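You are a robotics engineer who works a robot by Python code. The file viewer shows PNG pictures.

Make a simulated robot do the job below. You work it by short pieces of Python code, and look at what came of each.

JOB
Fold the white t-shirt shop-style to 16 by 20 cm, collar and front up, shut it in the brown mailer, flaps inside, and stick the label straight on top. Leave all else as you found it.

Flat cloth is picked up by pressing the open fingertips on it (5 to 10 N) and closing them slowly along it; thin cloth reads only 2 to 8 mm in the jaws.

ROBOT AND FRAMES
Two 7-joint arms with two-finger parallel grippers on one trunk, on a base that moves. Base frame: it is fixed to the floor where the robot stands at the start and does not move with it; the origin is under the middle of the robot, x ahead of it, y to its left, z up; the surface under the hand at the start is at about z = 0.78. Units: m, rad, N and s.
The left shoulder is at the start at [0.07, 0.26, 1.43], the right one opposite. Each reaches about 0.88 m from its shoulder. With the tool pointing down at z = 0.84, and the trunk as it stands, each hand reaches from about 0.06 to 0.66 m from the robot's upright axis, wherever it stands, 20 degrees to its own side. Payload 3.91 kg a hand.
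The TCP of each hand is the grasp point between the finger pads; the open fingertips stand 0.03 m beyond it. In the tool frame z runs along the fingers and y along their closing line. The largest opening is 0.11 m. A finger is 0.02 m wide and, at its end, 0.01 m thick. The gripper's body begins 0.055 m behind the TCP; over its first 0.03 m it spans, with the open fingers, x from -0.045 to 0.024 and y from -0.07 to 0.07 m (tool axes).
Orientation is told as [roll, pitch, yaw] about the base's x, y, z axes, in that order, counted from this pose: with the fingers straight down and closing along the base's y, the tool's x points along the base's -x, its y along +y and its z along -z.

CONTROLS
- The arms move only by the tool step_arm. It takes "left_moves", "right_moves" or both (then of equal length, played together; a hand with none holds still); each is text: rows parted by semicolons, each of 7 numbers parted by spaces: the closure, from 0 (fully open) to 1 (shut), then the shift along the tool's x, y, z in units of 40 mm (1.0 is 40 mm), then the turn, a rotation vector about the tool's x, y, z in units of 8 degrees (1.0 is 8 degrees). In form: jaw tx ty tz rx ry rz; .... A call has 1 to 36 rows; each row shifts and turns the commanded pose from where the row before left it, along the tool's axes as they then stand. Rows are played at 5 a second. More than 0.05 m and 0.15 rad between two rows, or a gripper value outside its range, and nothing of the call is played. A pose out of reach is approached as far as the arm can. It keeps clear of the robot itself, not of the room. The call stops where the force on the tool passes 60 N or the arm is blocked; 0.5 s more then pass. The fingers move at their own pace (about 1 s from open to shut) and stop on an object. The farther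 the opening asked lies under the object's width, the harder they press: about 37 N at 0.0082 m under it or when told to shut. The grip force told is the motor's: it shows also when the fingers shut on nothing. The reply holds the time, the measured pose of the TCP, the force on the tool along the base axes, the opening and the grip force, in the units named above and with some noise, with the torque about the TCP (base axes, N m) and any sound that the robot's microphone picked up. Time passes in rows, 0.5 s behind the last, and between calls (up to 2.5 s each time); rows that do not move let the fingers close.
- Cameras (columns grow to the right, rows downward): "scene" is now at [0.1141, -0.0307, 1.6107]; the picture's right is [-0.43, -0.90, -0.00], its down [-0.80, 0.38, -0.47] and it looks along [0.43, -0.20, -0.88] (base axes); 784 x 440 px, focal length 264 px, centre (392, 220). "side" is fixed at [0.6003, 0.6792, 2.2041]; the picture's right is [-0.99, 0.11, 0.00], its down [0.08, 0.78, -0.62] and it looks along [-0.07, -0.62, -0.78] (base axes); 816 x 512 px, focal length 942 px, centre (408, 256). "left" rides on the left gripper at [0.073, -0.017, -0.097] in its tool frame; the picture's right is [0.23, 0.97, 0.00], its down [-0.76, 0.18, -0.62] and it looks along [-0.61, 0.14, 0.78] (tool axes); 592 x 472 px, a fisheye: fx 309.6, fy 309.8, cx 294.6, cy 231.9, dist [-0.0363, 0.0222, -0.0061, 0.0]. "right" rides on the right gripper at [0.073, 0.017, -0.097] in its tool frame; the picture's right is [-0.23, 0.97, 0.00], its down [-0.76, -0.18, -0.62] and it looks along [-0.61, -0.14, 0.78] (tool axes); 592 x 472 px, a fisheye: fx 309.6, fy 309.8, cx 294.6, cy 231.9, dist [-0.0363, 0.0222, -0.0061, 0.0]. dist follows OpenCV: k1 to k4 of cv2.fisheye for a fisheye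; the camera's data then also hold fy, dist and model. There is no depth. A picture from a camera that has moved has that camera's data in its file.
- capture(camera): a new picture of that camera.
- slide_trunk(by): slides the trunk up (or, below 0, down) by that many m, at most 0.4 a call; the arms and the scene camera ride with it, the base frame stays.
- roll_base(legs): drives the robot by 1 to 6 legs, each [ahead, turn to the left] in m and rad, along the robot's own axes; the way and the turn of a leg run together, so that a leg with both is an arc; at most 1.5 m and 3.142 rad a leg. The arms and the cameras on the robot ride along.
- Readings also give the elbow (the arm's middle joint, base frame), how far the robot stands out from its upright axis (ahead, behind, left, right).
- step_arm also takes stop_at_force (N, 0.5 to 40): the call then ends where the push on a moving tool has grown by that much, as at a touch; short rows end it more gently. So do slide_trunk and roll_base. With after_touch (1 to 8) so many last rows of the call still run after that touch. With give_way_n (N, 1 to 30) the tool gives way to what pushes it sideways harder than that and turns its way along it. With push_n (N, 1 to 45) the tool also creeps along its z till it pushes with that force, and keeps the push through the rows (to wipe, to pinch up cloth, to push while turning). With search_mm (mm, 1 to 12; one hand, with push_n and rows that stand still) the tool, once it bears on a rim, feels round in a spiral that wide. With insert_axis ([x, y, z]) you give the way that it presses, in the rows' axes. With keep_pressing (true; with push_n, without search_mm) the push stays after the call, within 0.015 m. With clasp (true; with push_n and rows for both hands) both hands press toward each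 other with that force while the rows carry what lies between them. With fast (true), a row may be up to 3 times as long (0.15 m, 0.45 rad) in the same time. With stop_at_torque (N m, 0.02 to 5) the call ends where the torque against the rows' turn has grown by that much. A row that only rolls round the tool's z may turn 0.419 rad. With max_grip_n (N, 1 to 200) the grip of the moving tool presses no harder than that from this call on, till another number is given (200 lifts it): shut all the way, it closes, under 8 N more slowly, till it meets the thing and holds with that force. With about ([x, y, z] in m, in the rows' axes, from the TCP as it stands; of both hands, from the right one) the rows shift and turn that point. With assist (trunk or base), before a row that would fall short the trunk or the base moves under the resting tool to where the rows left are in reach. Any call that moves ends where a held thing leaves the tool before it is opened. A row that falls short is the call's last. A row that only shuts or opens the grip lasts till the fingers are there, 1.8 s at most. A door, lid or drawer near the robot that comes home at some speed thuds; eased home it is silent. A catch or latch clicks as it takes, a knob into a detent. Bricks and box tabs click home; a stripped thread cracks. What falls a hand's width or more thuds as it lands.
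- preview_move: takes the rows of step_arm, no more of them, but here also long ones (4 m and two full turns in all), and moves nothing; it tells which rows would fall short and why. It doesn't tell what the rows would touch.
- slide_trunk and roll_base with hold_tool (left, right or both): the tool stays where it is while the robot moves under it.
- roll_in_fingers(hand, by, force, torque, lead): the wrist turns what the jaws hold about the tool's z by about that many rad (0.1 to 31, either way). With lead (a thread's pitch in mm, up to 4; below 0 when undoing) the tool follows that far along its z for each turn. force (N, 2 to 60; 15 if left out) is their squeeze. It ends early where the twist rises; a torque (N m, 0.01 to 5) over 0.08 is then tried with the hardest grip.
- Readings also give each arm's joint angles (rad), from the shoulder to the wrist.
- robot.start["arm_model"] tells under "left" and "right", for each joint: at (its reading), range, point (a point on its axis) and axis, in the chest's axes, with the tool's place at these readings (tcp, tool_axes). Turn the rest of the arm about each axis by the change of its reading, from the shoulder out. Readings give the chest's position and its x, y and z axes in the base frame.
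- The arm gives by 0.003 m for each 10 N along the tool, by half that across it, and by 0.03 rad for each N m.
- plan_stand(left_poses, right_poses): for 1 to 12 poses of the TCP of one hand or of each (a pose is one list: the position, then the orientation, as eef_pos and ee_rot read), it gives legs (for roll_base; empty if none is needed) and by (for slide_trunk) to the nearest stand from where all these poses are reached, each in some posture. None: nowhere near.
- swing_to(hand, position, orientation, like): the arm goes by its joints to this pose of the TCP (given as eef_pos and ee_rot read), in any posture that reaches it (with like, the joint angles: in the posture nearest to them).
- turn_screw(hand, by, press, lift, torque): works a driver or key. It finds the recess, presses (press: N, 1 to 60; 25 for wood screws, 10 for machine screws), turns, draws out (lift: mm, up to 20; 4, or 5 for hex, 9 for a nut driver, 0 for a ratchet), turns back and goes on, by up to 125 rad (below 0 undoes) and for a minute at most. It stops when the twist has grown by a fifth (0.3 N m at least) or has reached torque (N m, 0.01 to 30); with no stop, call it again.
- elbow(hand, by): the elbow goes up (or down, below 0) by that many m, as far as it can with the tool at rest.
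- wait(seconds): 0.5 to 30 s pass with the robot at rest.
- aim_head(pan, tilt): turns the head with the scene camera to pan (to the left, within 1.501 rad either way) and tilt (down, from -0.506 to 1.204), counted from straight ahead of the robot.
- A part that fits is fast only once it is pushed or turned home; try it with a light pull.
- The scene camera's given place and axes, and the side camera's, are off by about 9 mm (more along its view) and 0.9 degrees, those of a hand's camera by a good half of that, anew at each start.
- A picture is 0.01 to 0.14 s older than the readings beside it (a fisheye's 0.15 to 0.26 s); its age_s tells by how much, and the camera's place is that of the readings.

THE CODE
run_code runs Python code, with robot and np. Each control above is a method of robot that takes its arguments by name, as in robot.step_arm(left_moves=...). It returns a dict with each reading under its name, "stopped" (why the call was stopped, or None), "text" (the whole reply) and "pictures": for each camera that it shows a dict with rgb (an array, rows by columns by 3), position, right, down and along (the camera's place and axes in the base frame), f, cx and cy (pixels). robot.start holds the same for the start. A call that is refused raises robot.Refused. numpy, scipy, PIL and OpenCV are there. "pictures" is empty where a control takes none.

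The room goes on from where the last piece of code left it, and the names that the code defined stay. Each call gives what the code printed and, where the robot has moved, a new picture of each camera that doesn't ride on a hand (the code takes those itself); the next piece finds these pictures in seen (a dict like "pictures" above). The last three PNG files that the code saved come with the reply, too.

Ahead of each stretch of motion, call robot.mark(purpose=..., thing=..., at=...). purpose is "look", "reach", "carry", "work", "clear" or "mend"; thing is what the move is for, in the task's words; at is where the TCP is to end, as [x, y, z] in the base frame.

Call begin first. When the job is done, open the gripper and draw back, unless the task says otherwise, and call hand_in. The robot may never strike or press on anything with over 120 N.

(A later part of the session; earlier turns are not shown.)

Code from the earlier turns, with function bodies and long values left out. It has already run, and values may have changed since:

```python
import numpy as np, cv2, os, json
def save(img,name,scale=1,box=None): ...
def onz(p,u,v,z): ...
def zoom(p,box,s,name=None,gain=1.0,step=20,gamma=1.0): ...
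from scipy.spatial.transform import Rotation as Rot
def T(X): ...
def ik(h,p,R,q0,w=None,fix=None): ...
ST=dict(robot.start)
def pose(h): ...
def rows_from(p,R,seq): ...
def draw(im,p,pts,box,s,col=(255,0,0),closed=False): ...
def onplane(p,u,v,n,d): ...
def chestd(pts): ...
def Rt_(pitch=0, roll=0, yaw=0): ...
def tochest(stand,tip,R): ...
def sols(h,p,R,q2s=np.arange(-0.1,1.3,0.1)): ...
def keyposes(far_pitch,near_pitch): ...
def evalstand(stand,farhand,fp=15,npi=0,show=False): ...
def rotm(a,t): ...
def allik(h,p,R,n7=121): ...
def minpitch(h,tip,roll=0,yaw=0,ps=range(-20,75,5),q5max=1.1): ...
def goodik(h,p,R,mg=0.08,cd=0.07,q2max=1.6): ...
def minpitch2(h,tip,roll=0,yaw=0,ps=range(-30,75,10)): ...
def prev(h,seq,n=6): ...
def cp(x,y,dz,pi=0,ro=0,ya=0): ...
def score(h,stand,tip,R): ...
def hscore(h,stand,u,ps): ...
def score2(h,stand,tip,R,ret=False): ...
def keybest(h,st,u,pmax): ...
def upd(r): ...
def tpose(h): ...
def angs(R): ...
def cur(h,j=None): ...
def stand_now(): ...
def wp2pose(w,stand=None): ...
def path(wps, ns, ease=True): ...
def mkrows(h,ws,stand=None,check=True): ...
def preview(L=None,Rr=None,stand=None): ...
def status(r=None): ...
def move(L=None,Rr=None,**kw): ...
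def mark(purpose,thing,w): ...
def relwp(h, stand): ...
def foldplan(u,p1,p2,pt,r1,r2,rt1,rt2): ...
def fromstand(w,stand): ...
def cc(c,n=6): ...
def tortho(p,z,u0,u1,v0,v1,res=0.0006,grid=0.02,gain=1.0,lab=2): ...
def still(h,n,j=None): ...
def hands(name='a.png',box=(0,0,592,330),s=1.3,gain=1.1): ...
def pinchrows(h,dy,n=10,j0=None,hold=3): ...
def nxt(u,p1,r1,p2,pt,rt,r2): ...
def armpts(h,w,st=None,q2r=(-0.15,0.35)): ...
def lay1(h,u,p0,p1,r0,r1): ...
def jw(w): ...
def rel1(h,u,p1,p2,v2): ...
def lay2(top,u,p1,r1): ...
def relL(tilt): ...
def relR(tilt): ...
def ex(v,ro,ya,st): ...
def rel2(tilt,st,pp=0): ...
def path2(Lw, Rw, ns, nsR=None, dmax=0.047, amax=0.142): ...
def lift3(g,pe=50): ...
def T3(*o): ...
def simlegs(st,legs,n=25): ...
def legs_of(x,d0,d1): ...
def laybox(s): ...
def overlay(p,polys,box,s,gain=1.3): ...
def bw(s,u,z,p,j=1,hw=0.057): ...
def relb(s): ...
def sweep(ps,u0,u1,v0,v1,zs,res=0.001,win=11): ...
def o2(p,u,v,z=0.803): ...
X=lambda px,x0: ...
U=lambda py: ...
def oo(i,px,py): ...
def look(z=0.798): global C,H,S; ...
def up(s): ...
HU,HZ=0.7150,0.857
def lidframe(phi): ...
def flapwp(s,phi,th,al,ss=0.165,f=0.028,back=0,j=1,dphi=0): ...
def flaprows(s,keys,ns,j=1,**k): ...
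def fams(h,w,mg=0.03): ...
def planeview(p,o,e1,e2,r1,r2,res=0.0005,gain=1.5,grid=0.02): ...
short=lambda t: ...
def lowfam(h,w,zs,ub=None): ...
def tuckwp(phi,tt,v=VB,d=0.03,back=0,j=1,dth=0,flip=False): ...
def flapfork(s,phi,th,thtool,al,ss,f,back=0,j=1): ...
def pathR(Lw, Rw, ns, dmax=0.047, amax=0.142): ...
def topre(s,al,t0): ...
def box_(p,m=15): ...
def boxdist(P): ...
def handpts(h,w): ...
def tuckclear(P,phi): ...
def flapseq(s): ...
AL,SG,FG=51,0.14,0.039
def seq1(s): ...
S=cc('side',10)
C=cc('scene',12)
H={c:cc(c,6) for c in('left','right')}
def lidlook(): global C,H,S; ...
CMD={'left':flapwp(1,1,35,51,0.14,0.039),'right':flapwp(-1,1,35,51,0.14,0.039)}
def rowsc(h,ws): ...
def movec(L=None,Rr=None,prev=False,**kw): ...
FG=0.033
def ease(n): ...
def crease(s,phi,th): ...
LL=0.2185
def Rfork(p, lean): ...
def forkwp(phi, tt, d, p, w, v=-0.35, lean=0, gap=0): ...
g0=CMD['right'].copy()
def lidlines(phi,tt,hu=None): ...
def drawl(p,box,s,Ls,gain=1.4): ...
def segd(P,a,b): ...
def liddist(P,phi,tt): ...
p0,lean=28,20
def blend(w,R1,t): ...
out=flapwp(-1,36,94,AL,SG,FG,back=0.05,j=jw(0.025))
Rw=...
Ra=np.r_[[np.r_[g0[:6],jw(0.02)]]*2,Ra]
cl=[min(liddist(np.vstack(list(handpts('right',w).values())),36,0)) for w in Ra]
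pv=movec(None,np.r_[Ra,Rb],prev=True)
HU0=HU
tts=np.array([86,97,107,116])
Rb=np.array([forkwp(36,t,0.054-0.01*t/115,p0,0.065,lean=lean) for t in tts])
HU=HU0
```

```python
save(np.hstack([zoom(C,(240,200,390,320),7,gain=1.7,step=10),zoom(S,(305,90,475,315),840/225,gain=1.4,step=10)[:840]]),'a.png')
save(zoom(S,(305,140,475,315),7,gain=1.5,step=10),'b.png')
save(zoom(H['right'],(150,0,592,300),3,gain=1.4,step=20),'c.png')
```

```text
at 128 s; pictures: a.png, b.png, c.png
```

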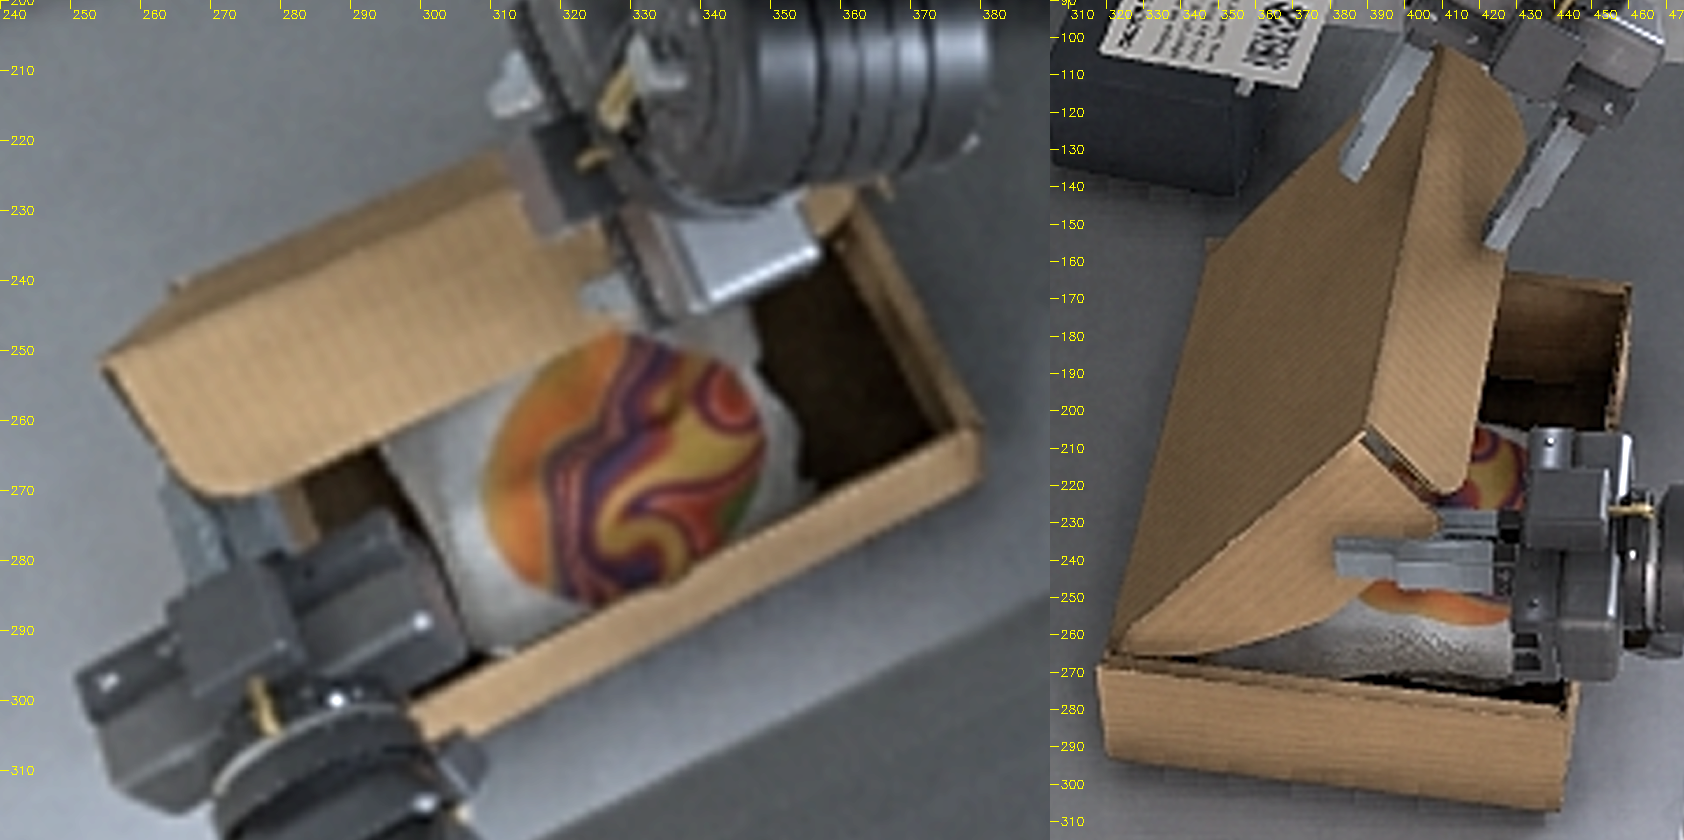

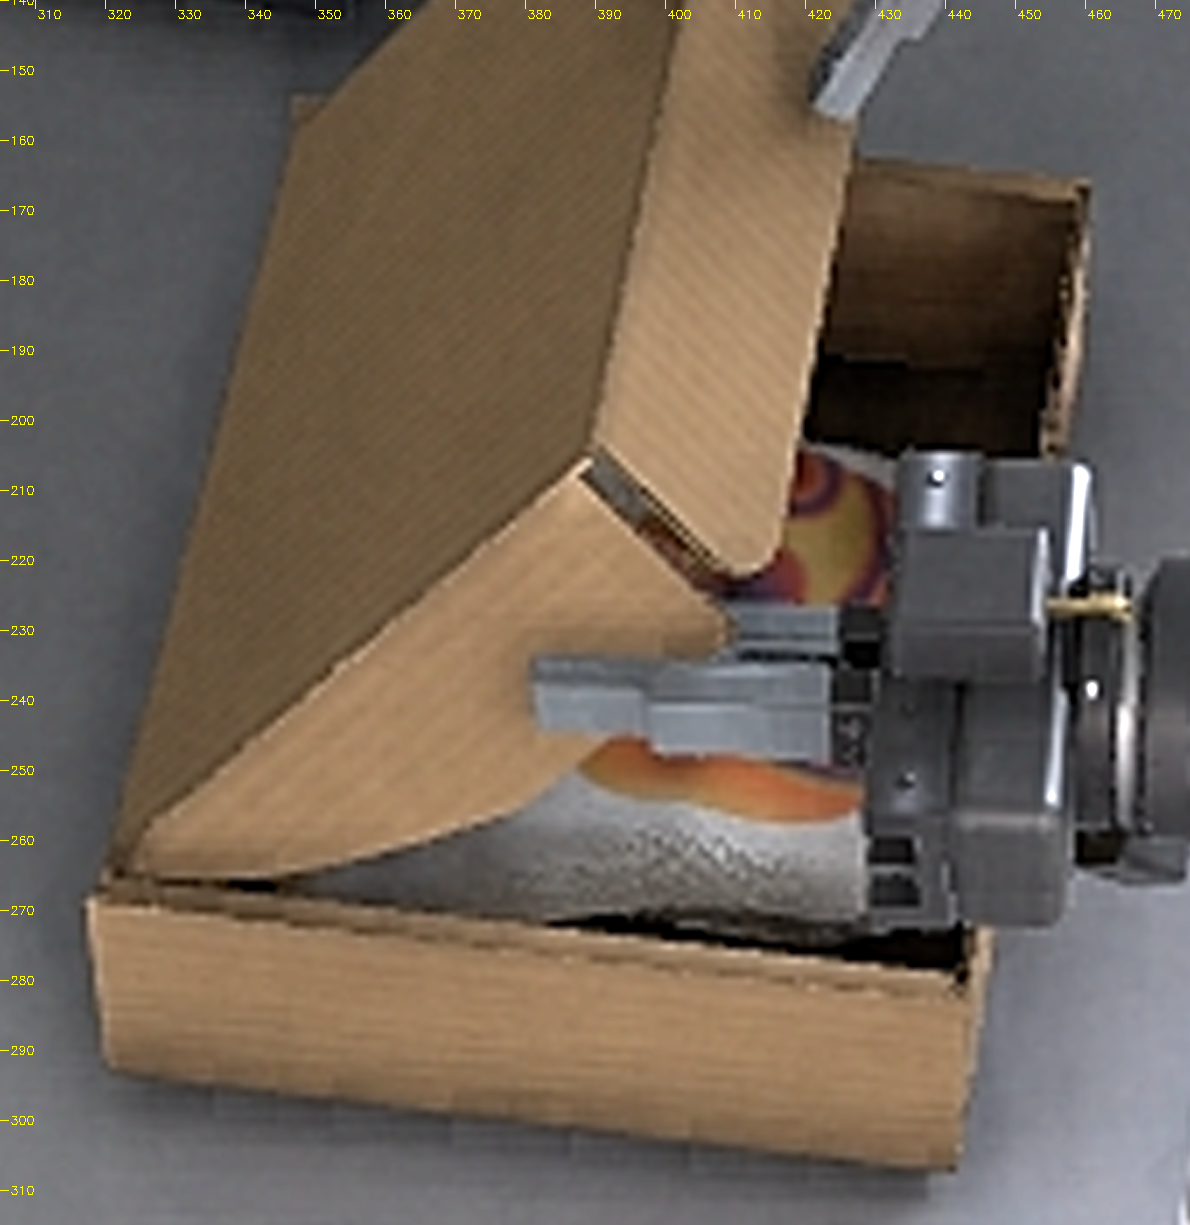

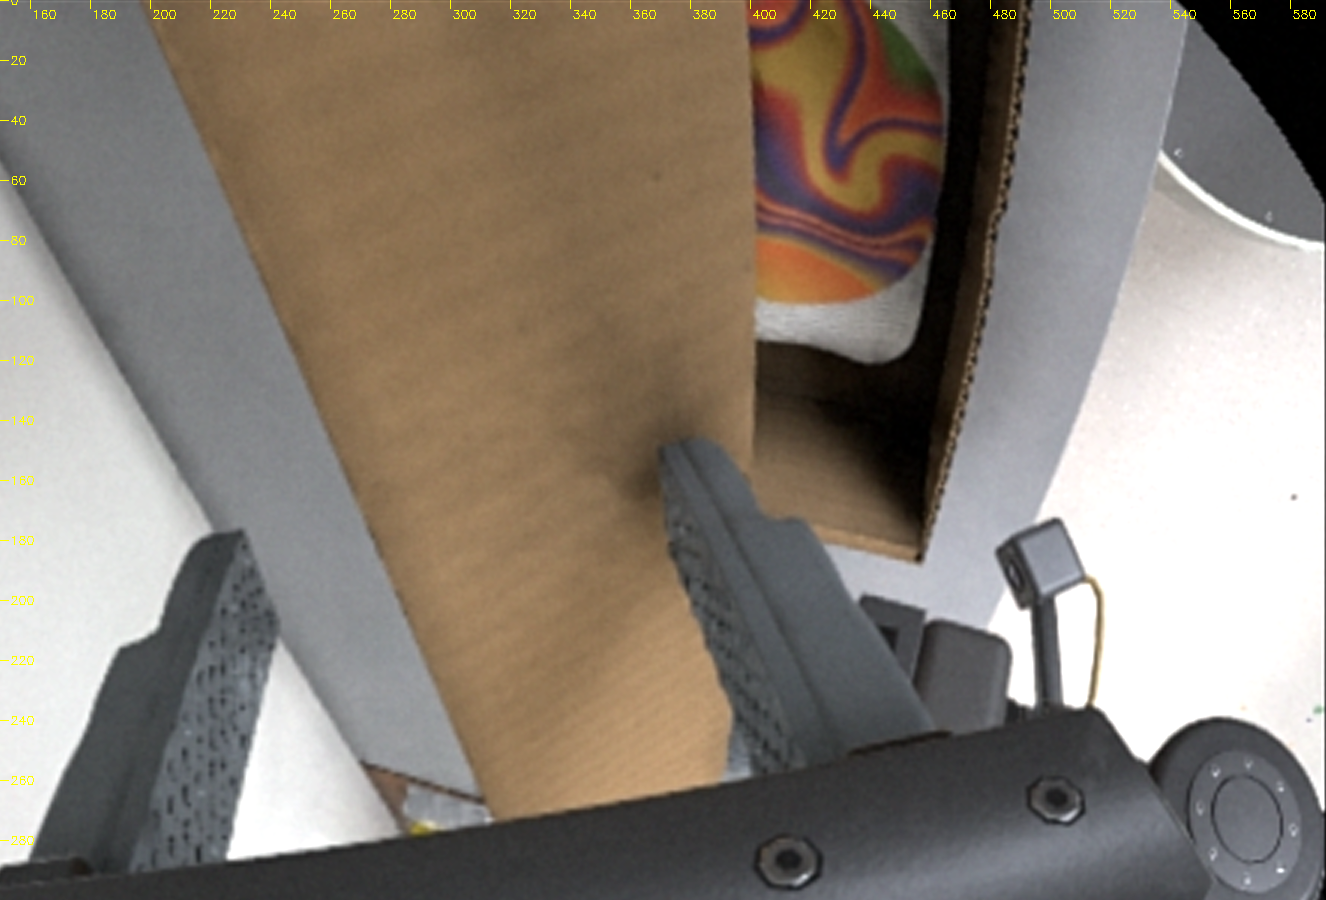

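```python
from scipy.optimize import least_squares
def ray_t(p,x,y):
    o=T(p['position']); d=T(onz(p,x,y,0.8))-o; return o,d/np.linalg.norm(d)
def fitlines(obs,v0=-0.35):
    names=list(obs); R_={n:[ray_t(*o) for o in obs[n]] for n in names}
    def res(x):
        yw=x[0]; dl=np.array([-np.sin(yw),np.cos(yw),0]); out=[]
        for i,n in enumerate(names):
            P=np.array([x[1+2*i],v0,x[2+2*i]])
            for o,d in R_[n]: nn=np.cross(d,dl); out.append((P-o)@nn/np.linalg.norm(nn))
        return np.array(out)
    s=least_squares(res,[0]+[0.6,0.9]*len(names)); 
    return np.degrees(s.x[0]),{n:np.round(s.x[1+2*i:3+2*i],4) for i,n in enumerate(names)},np.round(s.fun*1000,1)
h=H['right']
yw,Ls,rs=fitlines({'crease':[(S,390,204),(S,401,140),(S,408,104),(C,257,250),(C,290,237),(C,312,228),(h,200,0),(h,260,140),(h,314,272)],
 'edge':[(S,417,212),(S,427,158),(C,280,269),(C,320,249),(h,400,5),(h,401,150)],
 'hinge':[(S,322,258),(S,347,158),(C,267,240.5),(C,310,222)],
 'front':[(S,460,170),(S,446,275),(C,305,298),(C,378,261),(h,494,0),(h,458,186)]})
print(yw,Ls,rs)
a=Ls['crease']-np.array([Ls['front'][0]+0.2235,0.857]); b=Ls['edge']-Ls['crease']
ph=np.degrees(np.arctan2(-a[0],a[1])); ps=np.degrees(np.arctan2(-b[0],b[1])); print(np.linalg.norm(a),ph,np.linalg.norm(b),ps-ph)
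```

```text
1.3425128007315734 {'crease': array([0.5962, 1.0307]), 'edge': array([0.5528, 0.9843]), 'hinge': array([0.722 , 0.8514]), 'front': array([0.4996, 0.8506])} [ 1.7 -1.2 -1.6 -2.1  1.4  3.1  0.4  0.  -1.9 -0.5  0.6  1.4 -1.3  0.3
 -0.4 -0.4  0.4 -0.5  0.5  1.1  2.7 -1.1 -0.6 -0.7 -1.6]
0.21511694493925854 36.150741529298955 0.06353361315083536 100.76265975645293
at 128 s; pictures: none, as the robot has not moved
```

```python
def lidwp(phi,e,p,w,hu,v=-0.34,lean=20,gap=0):
    # far finger's tip touches the lid's outer face at e behind the front crease
    ec,ni=lidframe(phi); R=Rfork(p,lean); cy=np.array([np.cos(np.radians(p)),0,np.sin(np.radians(p))])
    corners=[cy*(w/2+a)+b*R[:,0] for a in(0,0.01) for b in(-0.01,0.01)]
    c=max(corners,key=lambda c:c@ni); c=c*[1,0,1]
    P=np.array([hu,v,HZ])+(LL-e)*ec-(0.002+gap)*ni
    return np.r_[P-c,angs(R),jw(w)]
HU=0.7235
wa=forkwp(36.5,108,0.045,p0,0.065,lean=lean); wb=forkwp(36.5,114,0.045,p0,0.065,lean=lean)
wc=lidwp(35,0.026,24,0.060,0.722,v=-0.345,gap=0.005)
print(np.round([CMD['right'],wa,wb,wc],4))
HU=0.722
for t in(100,106,112): print(t,np.round(liddist(handpts('right',wc)['fing'],35.5,t),4))
HU=HU0
gL=CMD['left'].copy(); outL=flapwp(1,36,94,AL,SG,FG,back=0.052,j=jw(0.025))
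WAITL=np.array([0.60,-0.105,0.97,28,-22,-8,1.0])
Lw=[np.r_[gL[:6],jw(0.02)],outL,np.r_[0.54,-0.15,0.96,blend(outL,Rt_(*WAITL[3:6]),0.35),jw(0.025)],WAITL]
La,_=pathR(Lw,None,[2,3,5]); La=np.r_[[gL]*4,[np.r_[gL[:6],jw(0.02)]]*2,La]
Ra=np.array([wa,wb,0.5*(wb+wc),wc]+[wc]*(len(La)-4))
print(len(La),movec(La,Ra,prev=True))
HU=0.718
print([ (round(min(liddist(np.vstack(list(handpts('left',w).values())),36,108)),3),round(boxdist(np.vstack(list(handpts('left',w).values()))),3)) for w in La[5:]]); HU=HU0
```

```text
[[  0.5943  -0.35     1.0142  26.1779  22.4025 100.3069   0.4091]
 [  0.5955  -0.35     1.0191  26.1779  22.4025 100.3069   0.4091]
 [  0.5967  -0.35     1.0127  26.1779  22.4025 100.3069   0.4091]
 [  0.5885  -0.345    1.0096  22.4705  21.7231  98.6583   0.4545]]
100 [0.0087 0.0008]
106 [0.0087 0.0003]
112 [0.0087 0.0057]
17 every row is in reach
[(np.float64(0.017), np.float64(0.014)), (np.float64(0.017), np.float64(0.033)), (np.float64(0.016), np.float64(0.06)), (np.float64(0.015), np.float64(0.075)), (np.float64(0.014), np.float64(0.093)), (np.float64(0.021), np.float64(0.097)), (np.float64(0.03), np.float64(0.101)), (np.float64(0.042), np.float64(0.107)), (np.float64(0.054), np.float64(0.114)), (np.float64(0.066), np.float64(0.121)), (np.float64(0.064), np.float64(0.128)), (np.float64(0.065), np.float64(0.131))]
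at 128 s; pictures: scene, side
```

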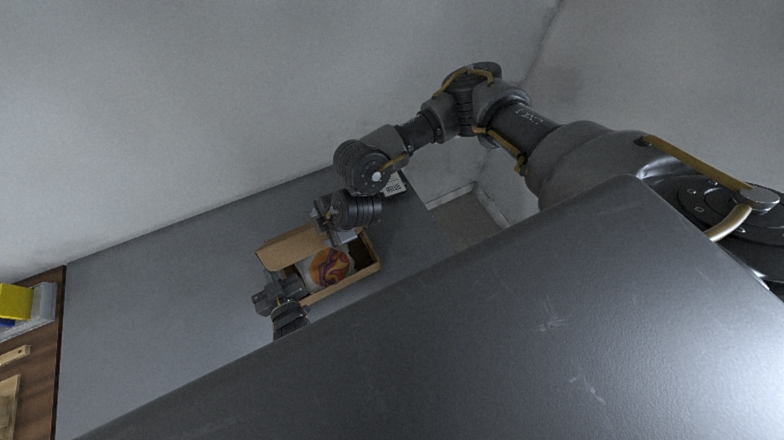

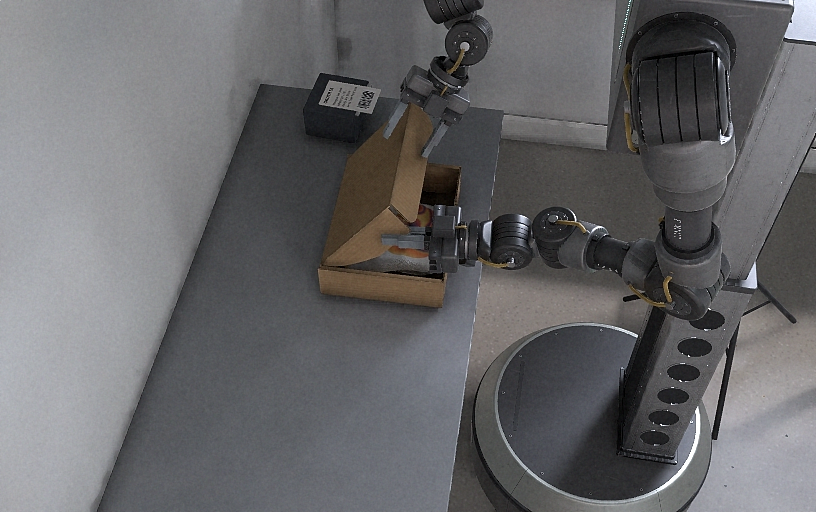

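```python
c0=CMD['right'].copy(); wa=c0+np.r_[0.0032,0,-0.0028,0,0,0,0]; wb=c0+np.r_[0.0066,0,-0.0056,0,0,0,0]
Ra=np.array([wa,wb,wb,0.5*(wb+wc),wc]); 
mark('work','brown mailer',wc); r=movec(None,Ra)
mark('clear','brown mailer',WAITL); r=movec(La[4:],None); lidlook()
save(np.hstack([zoom(C,(240,200,390,320),7,gain=1.7,step=10),zoom(S,(305,90,475,315),840/225,gain=1.4,step=10)[:840]]),'b.png')
```

```text
left [ 0.6062 -0.1922  0.9513] [85.  45.3 47.1] w 0.0023 g 37.7 F [ 1.6  1.3 -0.3] q [-0.32 -0.05 -0.48  1.62  0.55  0.22 -0.02] el [ 0.12 -0.1   1.06]
right [ 0.5873 -0.3455  1.0103] [22.4 21.9 98.7] w 0.0599 g 1.3 F [-1.7 -0.6  1.3] q [ 1.23  0.32 -1.76  2.03 -1.   -0.83  1.35] el [ 0.55 -0.68  1.3 ]
{"right joints allow a turn about the tool's z of": [1.745, -4.538]}
t 129.2
left [ 0.6    -0.1053  0.9693] [ 28.  -22.   -7.9] w 0.0 g 29.1 F [-0.3 -0.2 -0.2] q [ 0.22  0.74 -0.52  2.08 -1.02 -0.8   1.87] el [0.31 0.18 1.15]
right [ 0.5876 -0.3451  1.0108] [22.3 22.  98.7] w 0.0598 g 0.0 F [-1.1  0.4  2.6] q [ 1.23  0.32 -1.76  2.03 -1.   -0.83  1.35] el [ 0.55 -0.68  1.3 ]
{"left joints allow a turn about the tool's z of": [4.887, -1.222]}
t 133.3
at 133 s; pictures: scene, side, a.png, c.png, b.png
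```

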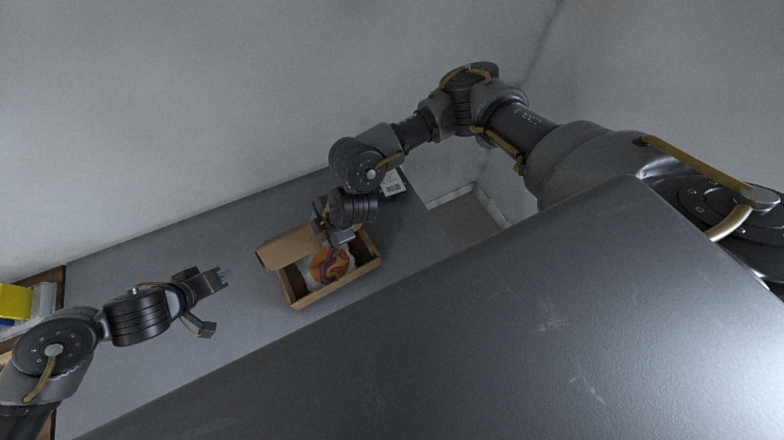

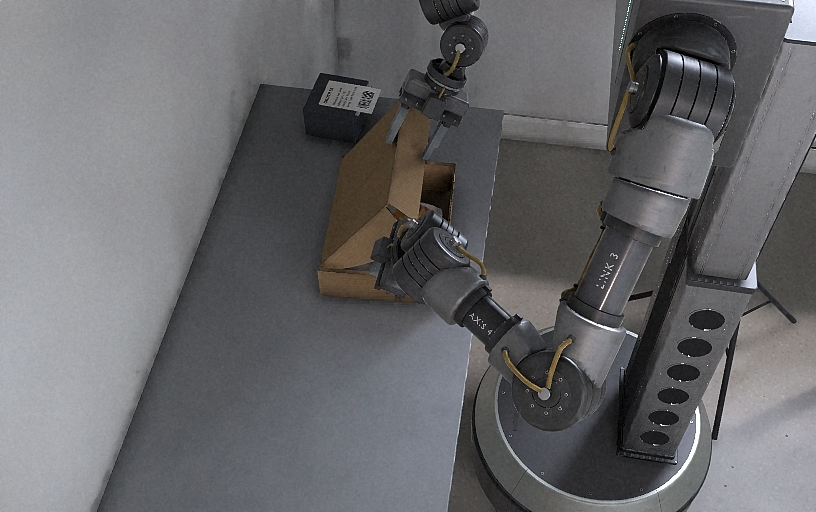

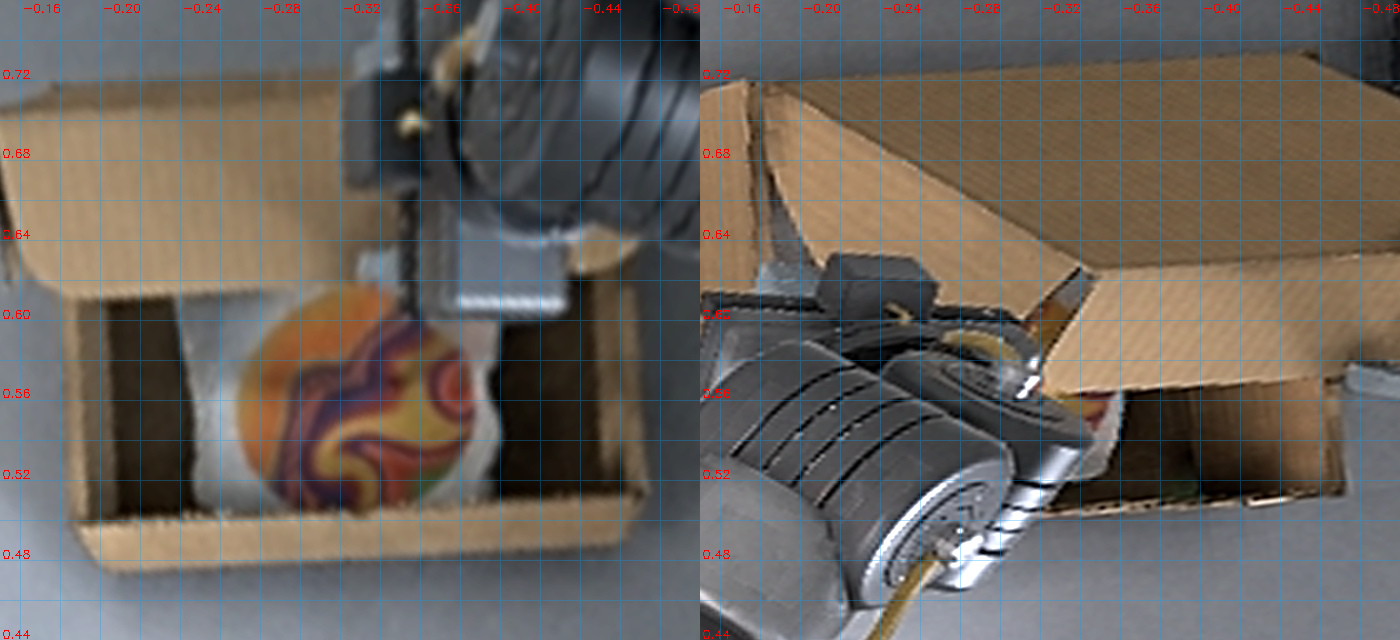

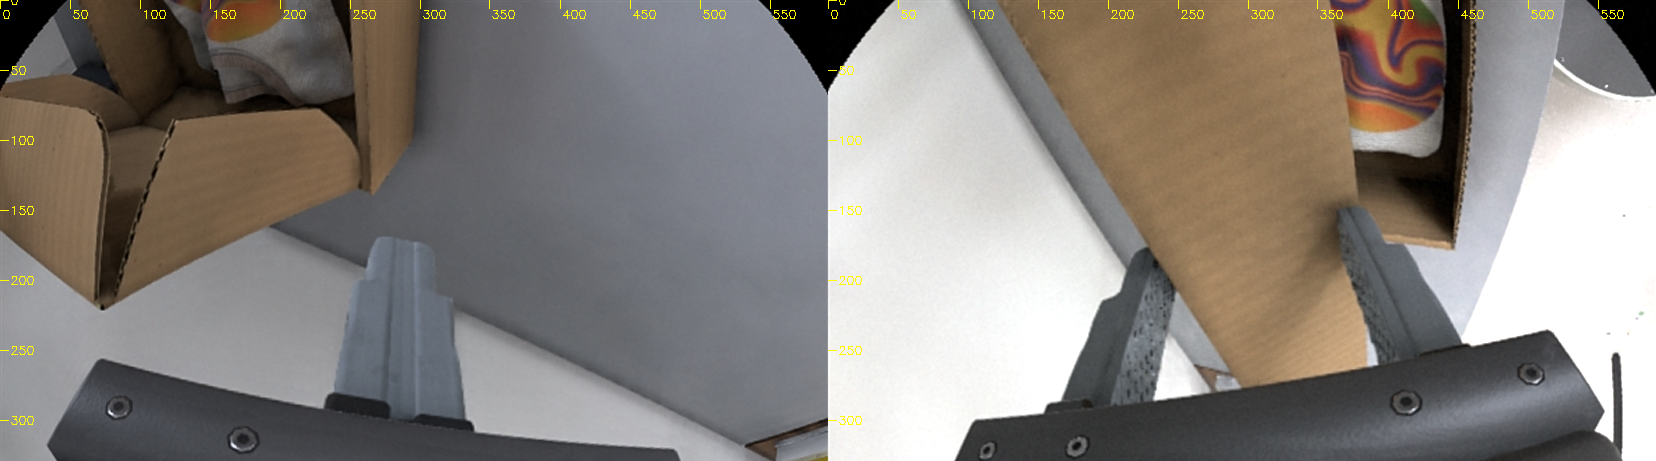

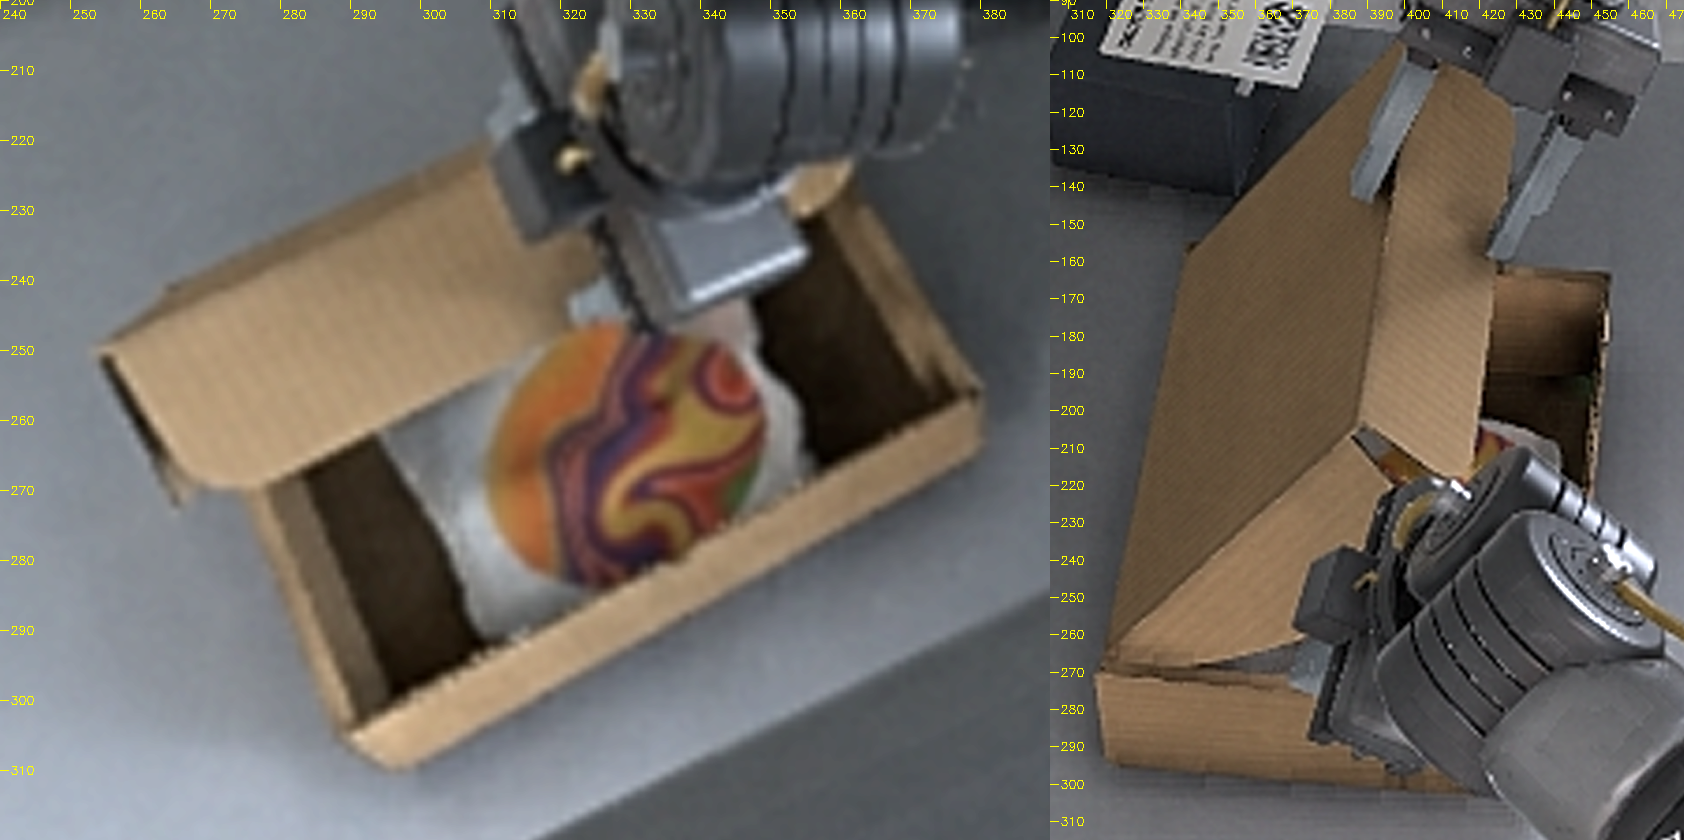

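```python
save(zoom(S,(305,90,475,315),5.5,gain=1.5,step=10),'a.png')
save(zoom(H['left'],(0,0,320,240),4,gain=1.6,step=20),'b.png')
save(zoom(H['right'],(100,0,542,300),3,gain=1.4,step=20),'c.png')
```

```text
at 133 s; pictures: a.png, b.png, c.png
```

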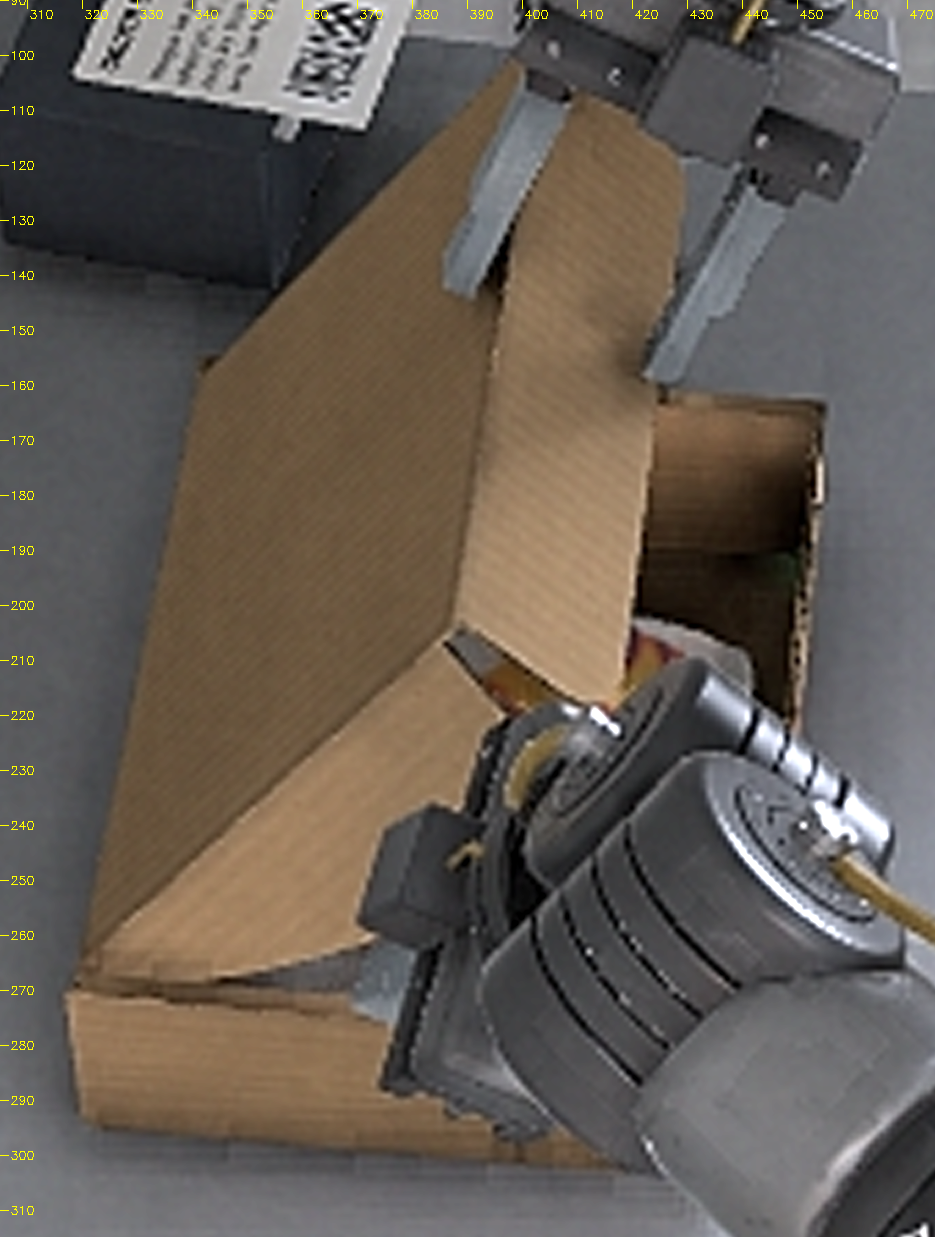

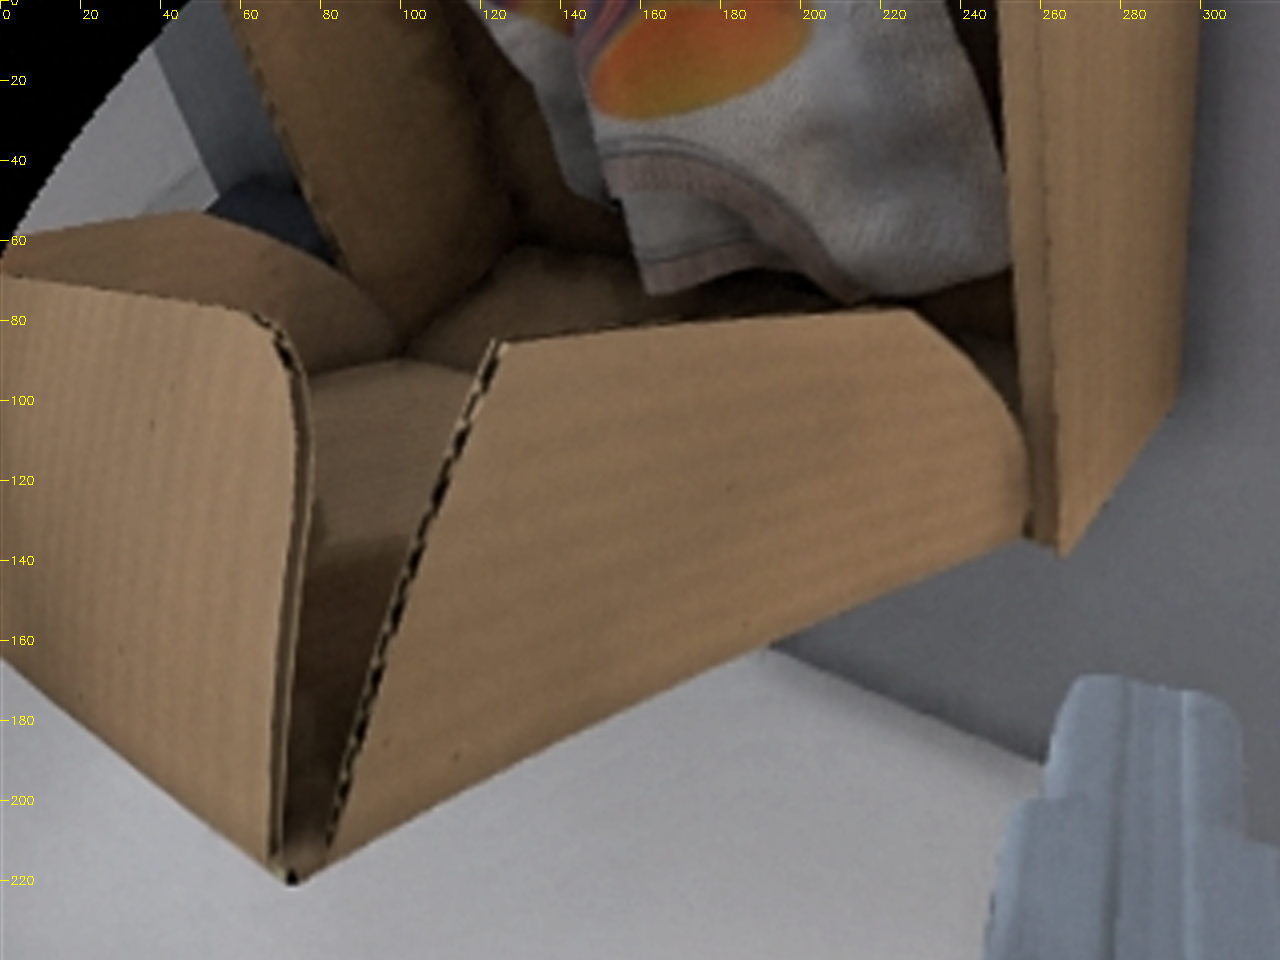

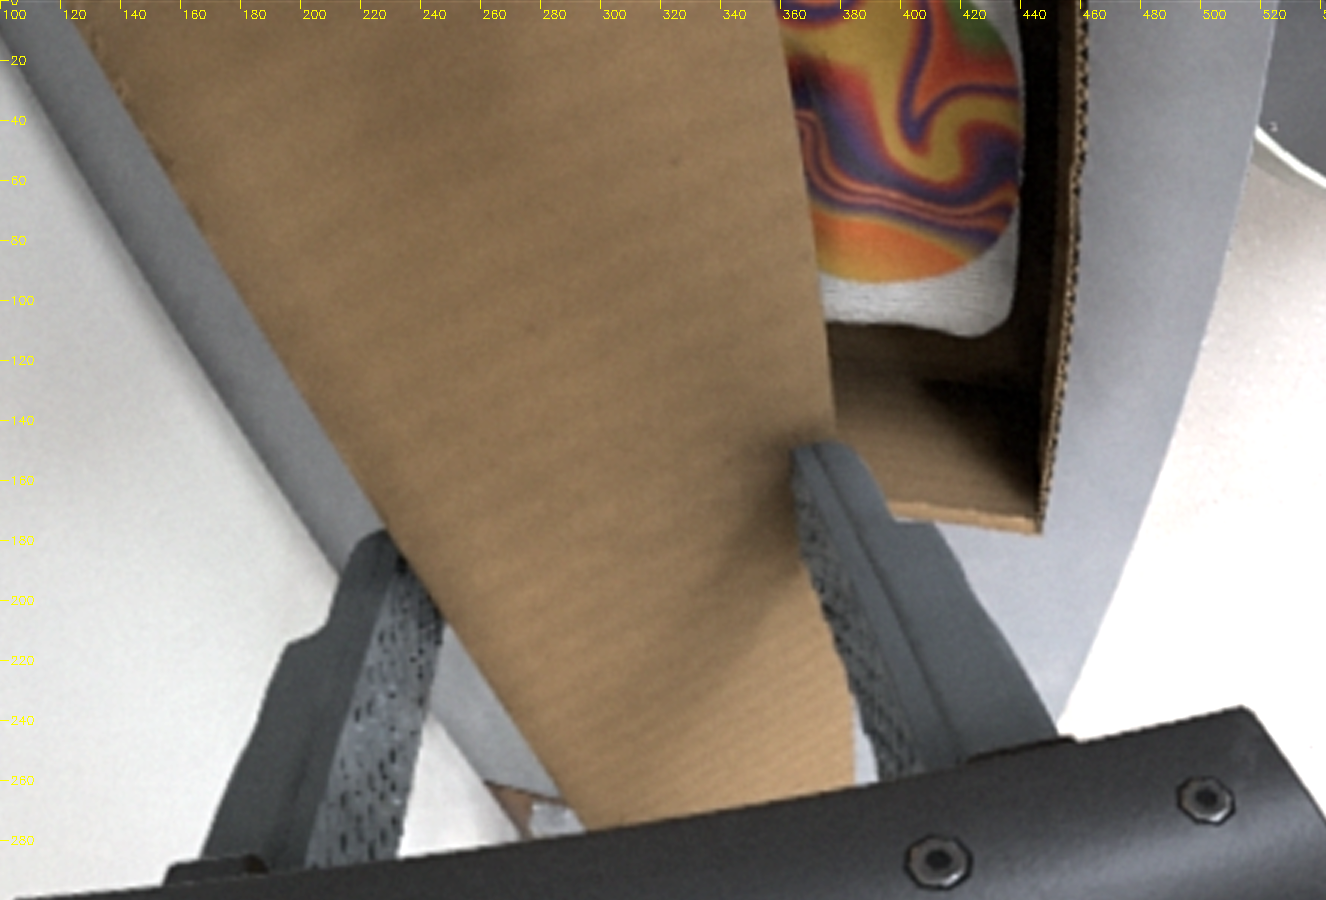

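```python
h=H['right']; hl=H['left']
yw,Ls,rs=fitlines({'crease':[(S,387.5,204),(S,395.5,150),(C,257,248.5),(C,290,234),(C,308,226),(h,128,0),(h,200,128),(h,296,276),(hl,0,164),(hl,66,218)],
 'edge':[(S,419,210),(S,424,165),(S,429,128),(C,280,267.5),(C,316,250),(h,360,0),(h,378,140),(hl,5,69.5),(hl,50,76)],
 'hinge':[(S,321,260),(S,341,162),(C,267,240.5),(C,306,221)],
 'front':[(S,454.5,168),(S,449.5,220),(C,295,303),(C,377,257),(h,461,0),(h,447,175)]},v0=-0.345)
print(yw,Ls,rs)
a=Ls['crease']-np.array([Ls['front'][0]+0.2225,0.855]); b=Ls['edge']-Ls['crease']
ph=np.degrees(np.arctan2(-a[0],a[1])); ps=np.degrees(np.arctan2(-b[0],b[1])); print(np.linalg.norm(a),ph,np.linalg.norm(b),ps-ph)
w=cur('right'); R=Rt_(*w[3:6]); print([np.round(w[:3]+y*R[:,1]+x*R[:,0],4) for y in(-0.03,0.03) for x in(-0.01,0.01)])
print('left flap corner',T3((hl,124,85),(C,265,272)),'lid corner',T3((hl,78,220),(C,254,250.5),(S,386,207)), 'cam corner',T(onz(hl,228,78,0.89)))
print(T(ST['right_torque']))
```

```text
3.39151432704198 {'crease': array([0.6032, 1.034 ]), 'edge': array([0.5552, 0.9884]), 'hinge': array([0.7274, 0.8547]), 'front': array([0.5068, 0.8493])} [-0.1 -0.5 -1.2  1.3  2.5  0.3 -1.2 -1.6  0.8 -0.1  1.  -0.   0.6 -1.2
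  0.4 -0.2 -1.2  0.5  0.2 -0.3  0.3  1.6 -1.6  1.5  1.6  0.8 -1.7 -1.1
 -1.1]
0.21895709625403795 35.16351900770844 0.06620694827584188 98.36768027790583
[array([ 0.6136, -0.3358,  1.0261]), array([ 0.6164, -0.3545,  1.0197]), array([ 0.5588, -0.3357,  1.0018]), array([ 0.5616, -0.3545,  0.9955])]
left flap corner (array([ 0.56 , -0.187,  0.975]), array([0.0013, 0.0013])) lid corner (array([ 0.597, -0.191,  1.03 ]), array([0.001 , 0.001 , 0.0008])) cam corner [ 0.61946441 -0.18810711  0.89      ]
[-0.01957022  0.10870606  0.        ]
at 133 s; pictures: none, as the robot has not moved
```

```python
BX=dict(hu=0.7296,hv=-0.3545,hz=0.855,yaw=3.4)
def forklid(phi,e,p,w,lean=20,gap=0,bx=None):
    b=bx or BX; Rz=Rot.from_euler('z',b['yaw'],degrees=True).as_matrix()
    ec,ni=lidframe(phi); ec=Rz@ec; ni=Rz@ni; R=Rfork(p,lean); cy=np.array([np.cos(np.radians(p)),0,np.sin(np.radians(p))])
    P=np.array([b['hu'],b['hv'],b['hz']])+(0.219-e)*ec-gap*ni
    return np.r_[P-(cy*w/2+0.01*R[:,0]),angs(R),jw(w)]
print(np.round(forklid(35.2,0.019,24,0.06,gap=0.001),4),np.round(CMD['right'],4),np.round(cur('right'),4))
e_=ease(9); phis=35.2+(64-35.2)*e_; es=0.019+0.017*e_**1.3; ps=24-4*e_; ws=np.r_[0.06,[0.064]*8]
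Ra=np.array([forklid(*a) for a in zip(phis,es,ps,ws)]); print(np.round(Ra,3)); print(movec(None,Ra,prev=True))
mark('work','brown mailer',Ra[-1]); r=movec(None,Ra,stop_at_force=10); lidlook()
save(np.hstack([zoom(C,(240,200,390,320),7,gain=1.7,step=10),zoom(S,(305,90,475,315),840/225,gain=1.4,step=10)[:840]]),'b.png')
```

```text
[ 0.5865 -0.3519  1.0099 22.4705 21.7231 98.6583  0.4545] [ 0.5885 -0.345   1.0096 22.4705 21.7231 98.6583  0.4545] [ 0.5876 -0.3451  1.0108 22.3247 22.021  98.6935  0.4545]
[[ 0.58  -0.352  1.004 22.186 21.677 98.536  0.455]
 [ 0.571 -0.353  0.997 21.805 21.616 98.373  0.418]
 [ 0.563 -0.353  0.987 21.355 21.545 98.181  0.418]
 [ 0.555 -0.354  0.977 20.863 21.47  97.974  0.418]
 [ 0.549 -0.354  0.966 20.358 21.396 97.762  0.418]
 [ 0.543 -0.354  0.954 19.866 21.325 97.557  0.418]
 [ 0.539 -0.355  0.944 19.415 21.262 97.37   0.418]
 [ 0.536 -0.355  0.934 19.033 21.211 97.213  0.418]
 [ 0.534 -0.355  0.927 18.747 21.173 97.096  0.418]]
every row is in reach
left [ 0.5996 -0.1051  0.9695] [ 28.  -22.   -7.9] w 0.0 g 28.8 F [-0.2 -0.1 -0.2] q [ 0.22  0.74 -0.52  2.08 -1.02 -0.8   1.87] el [0.31 0.18 1.15]
right [ 0.5331 -0.3546  0.9279] [18.8 21.5 97.1] w 0.0644 g 0.7 F [-1.2  1.4  2.6] q [ 1.03  0.37 -1.84  1.97 -0.73 -0.91  1.09] el [ 0.51 -0.7   1.24]
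{"right joints allow a turn about the tool's z of": [3.142, -4.363]}
t 137.8
at 138 s; pictures: scene, side, a.png, c.png, b.png
```

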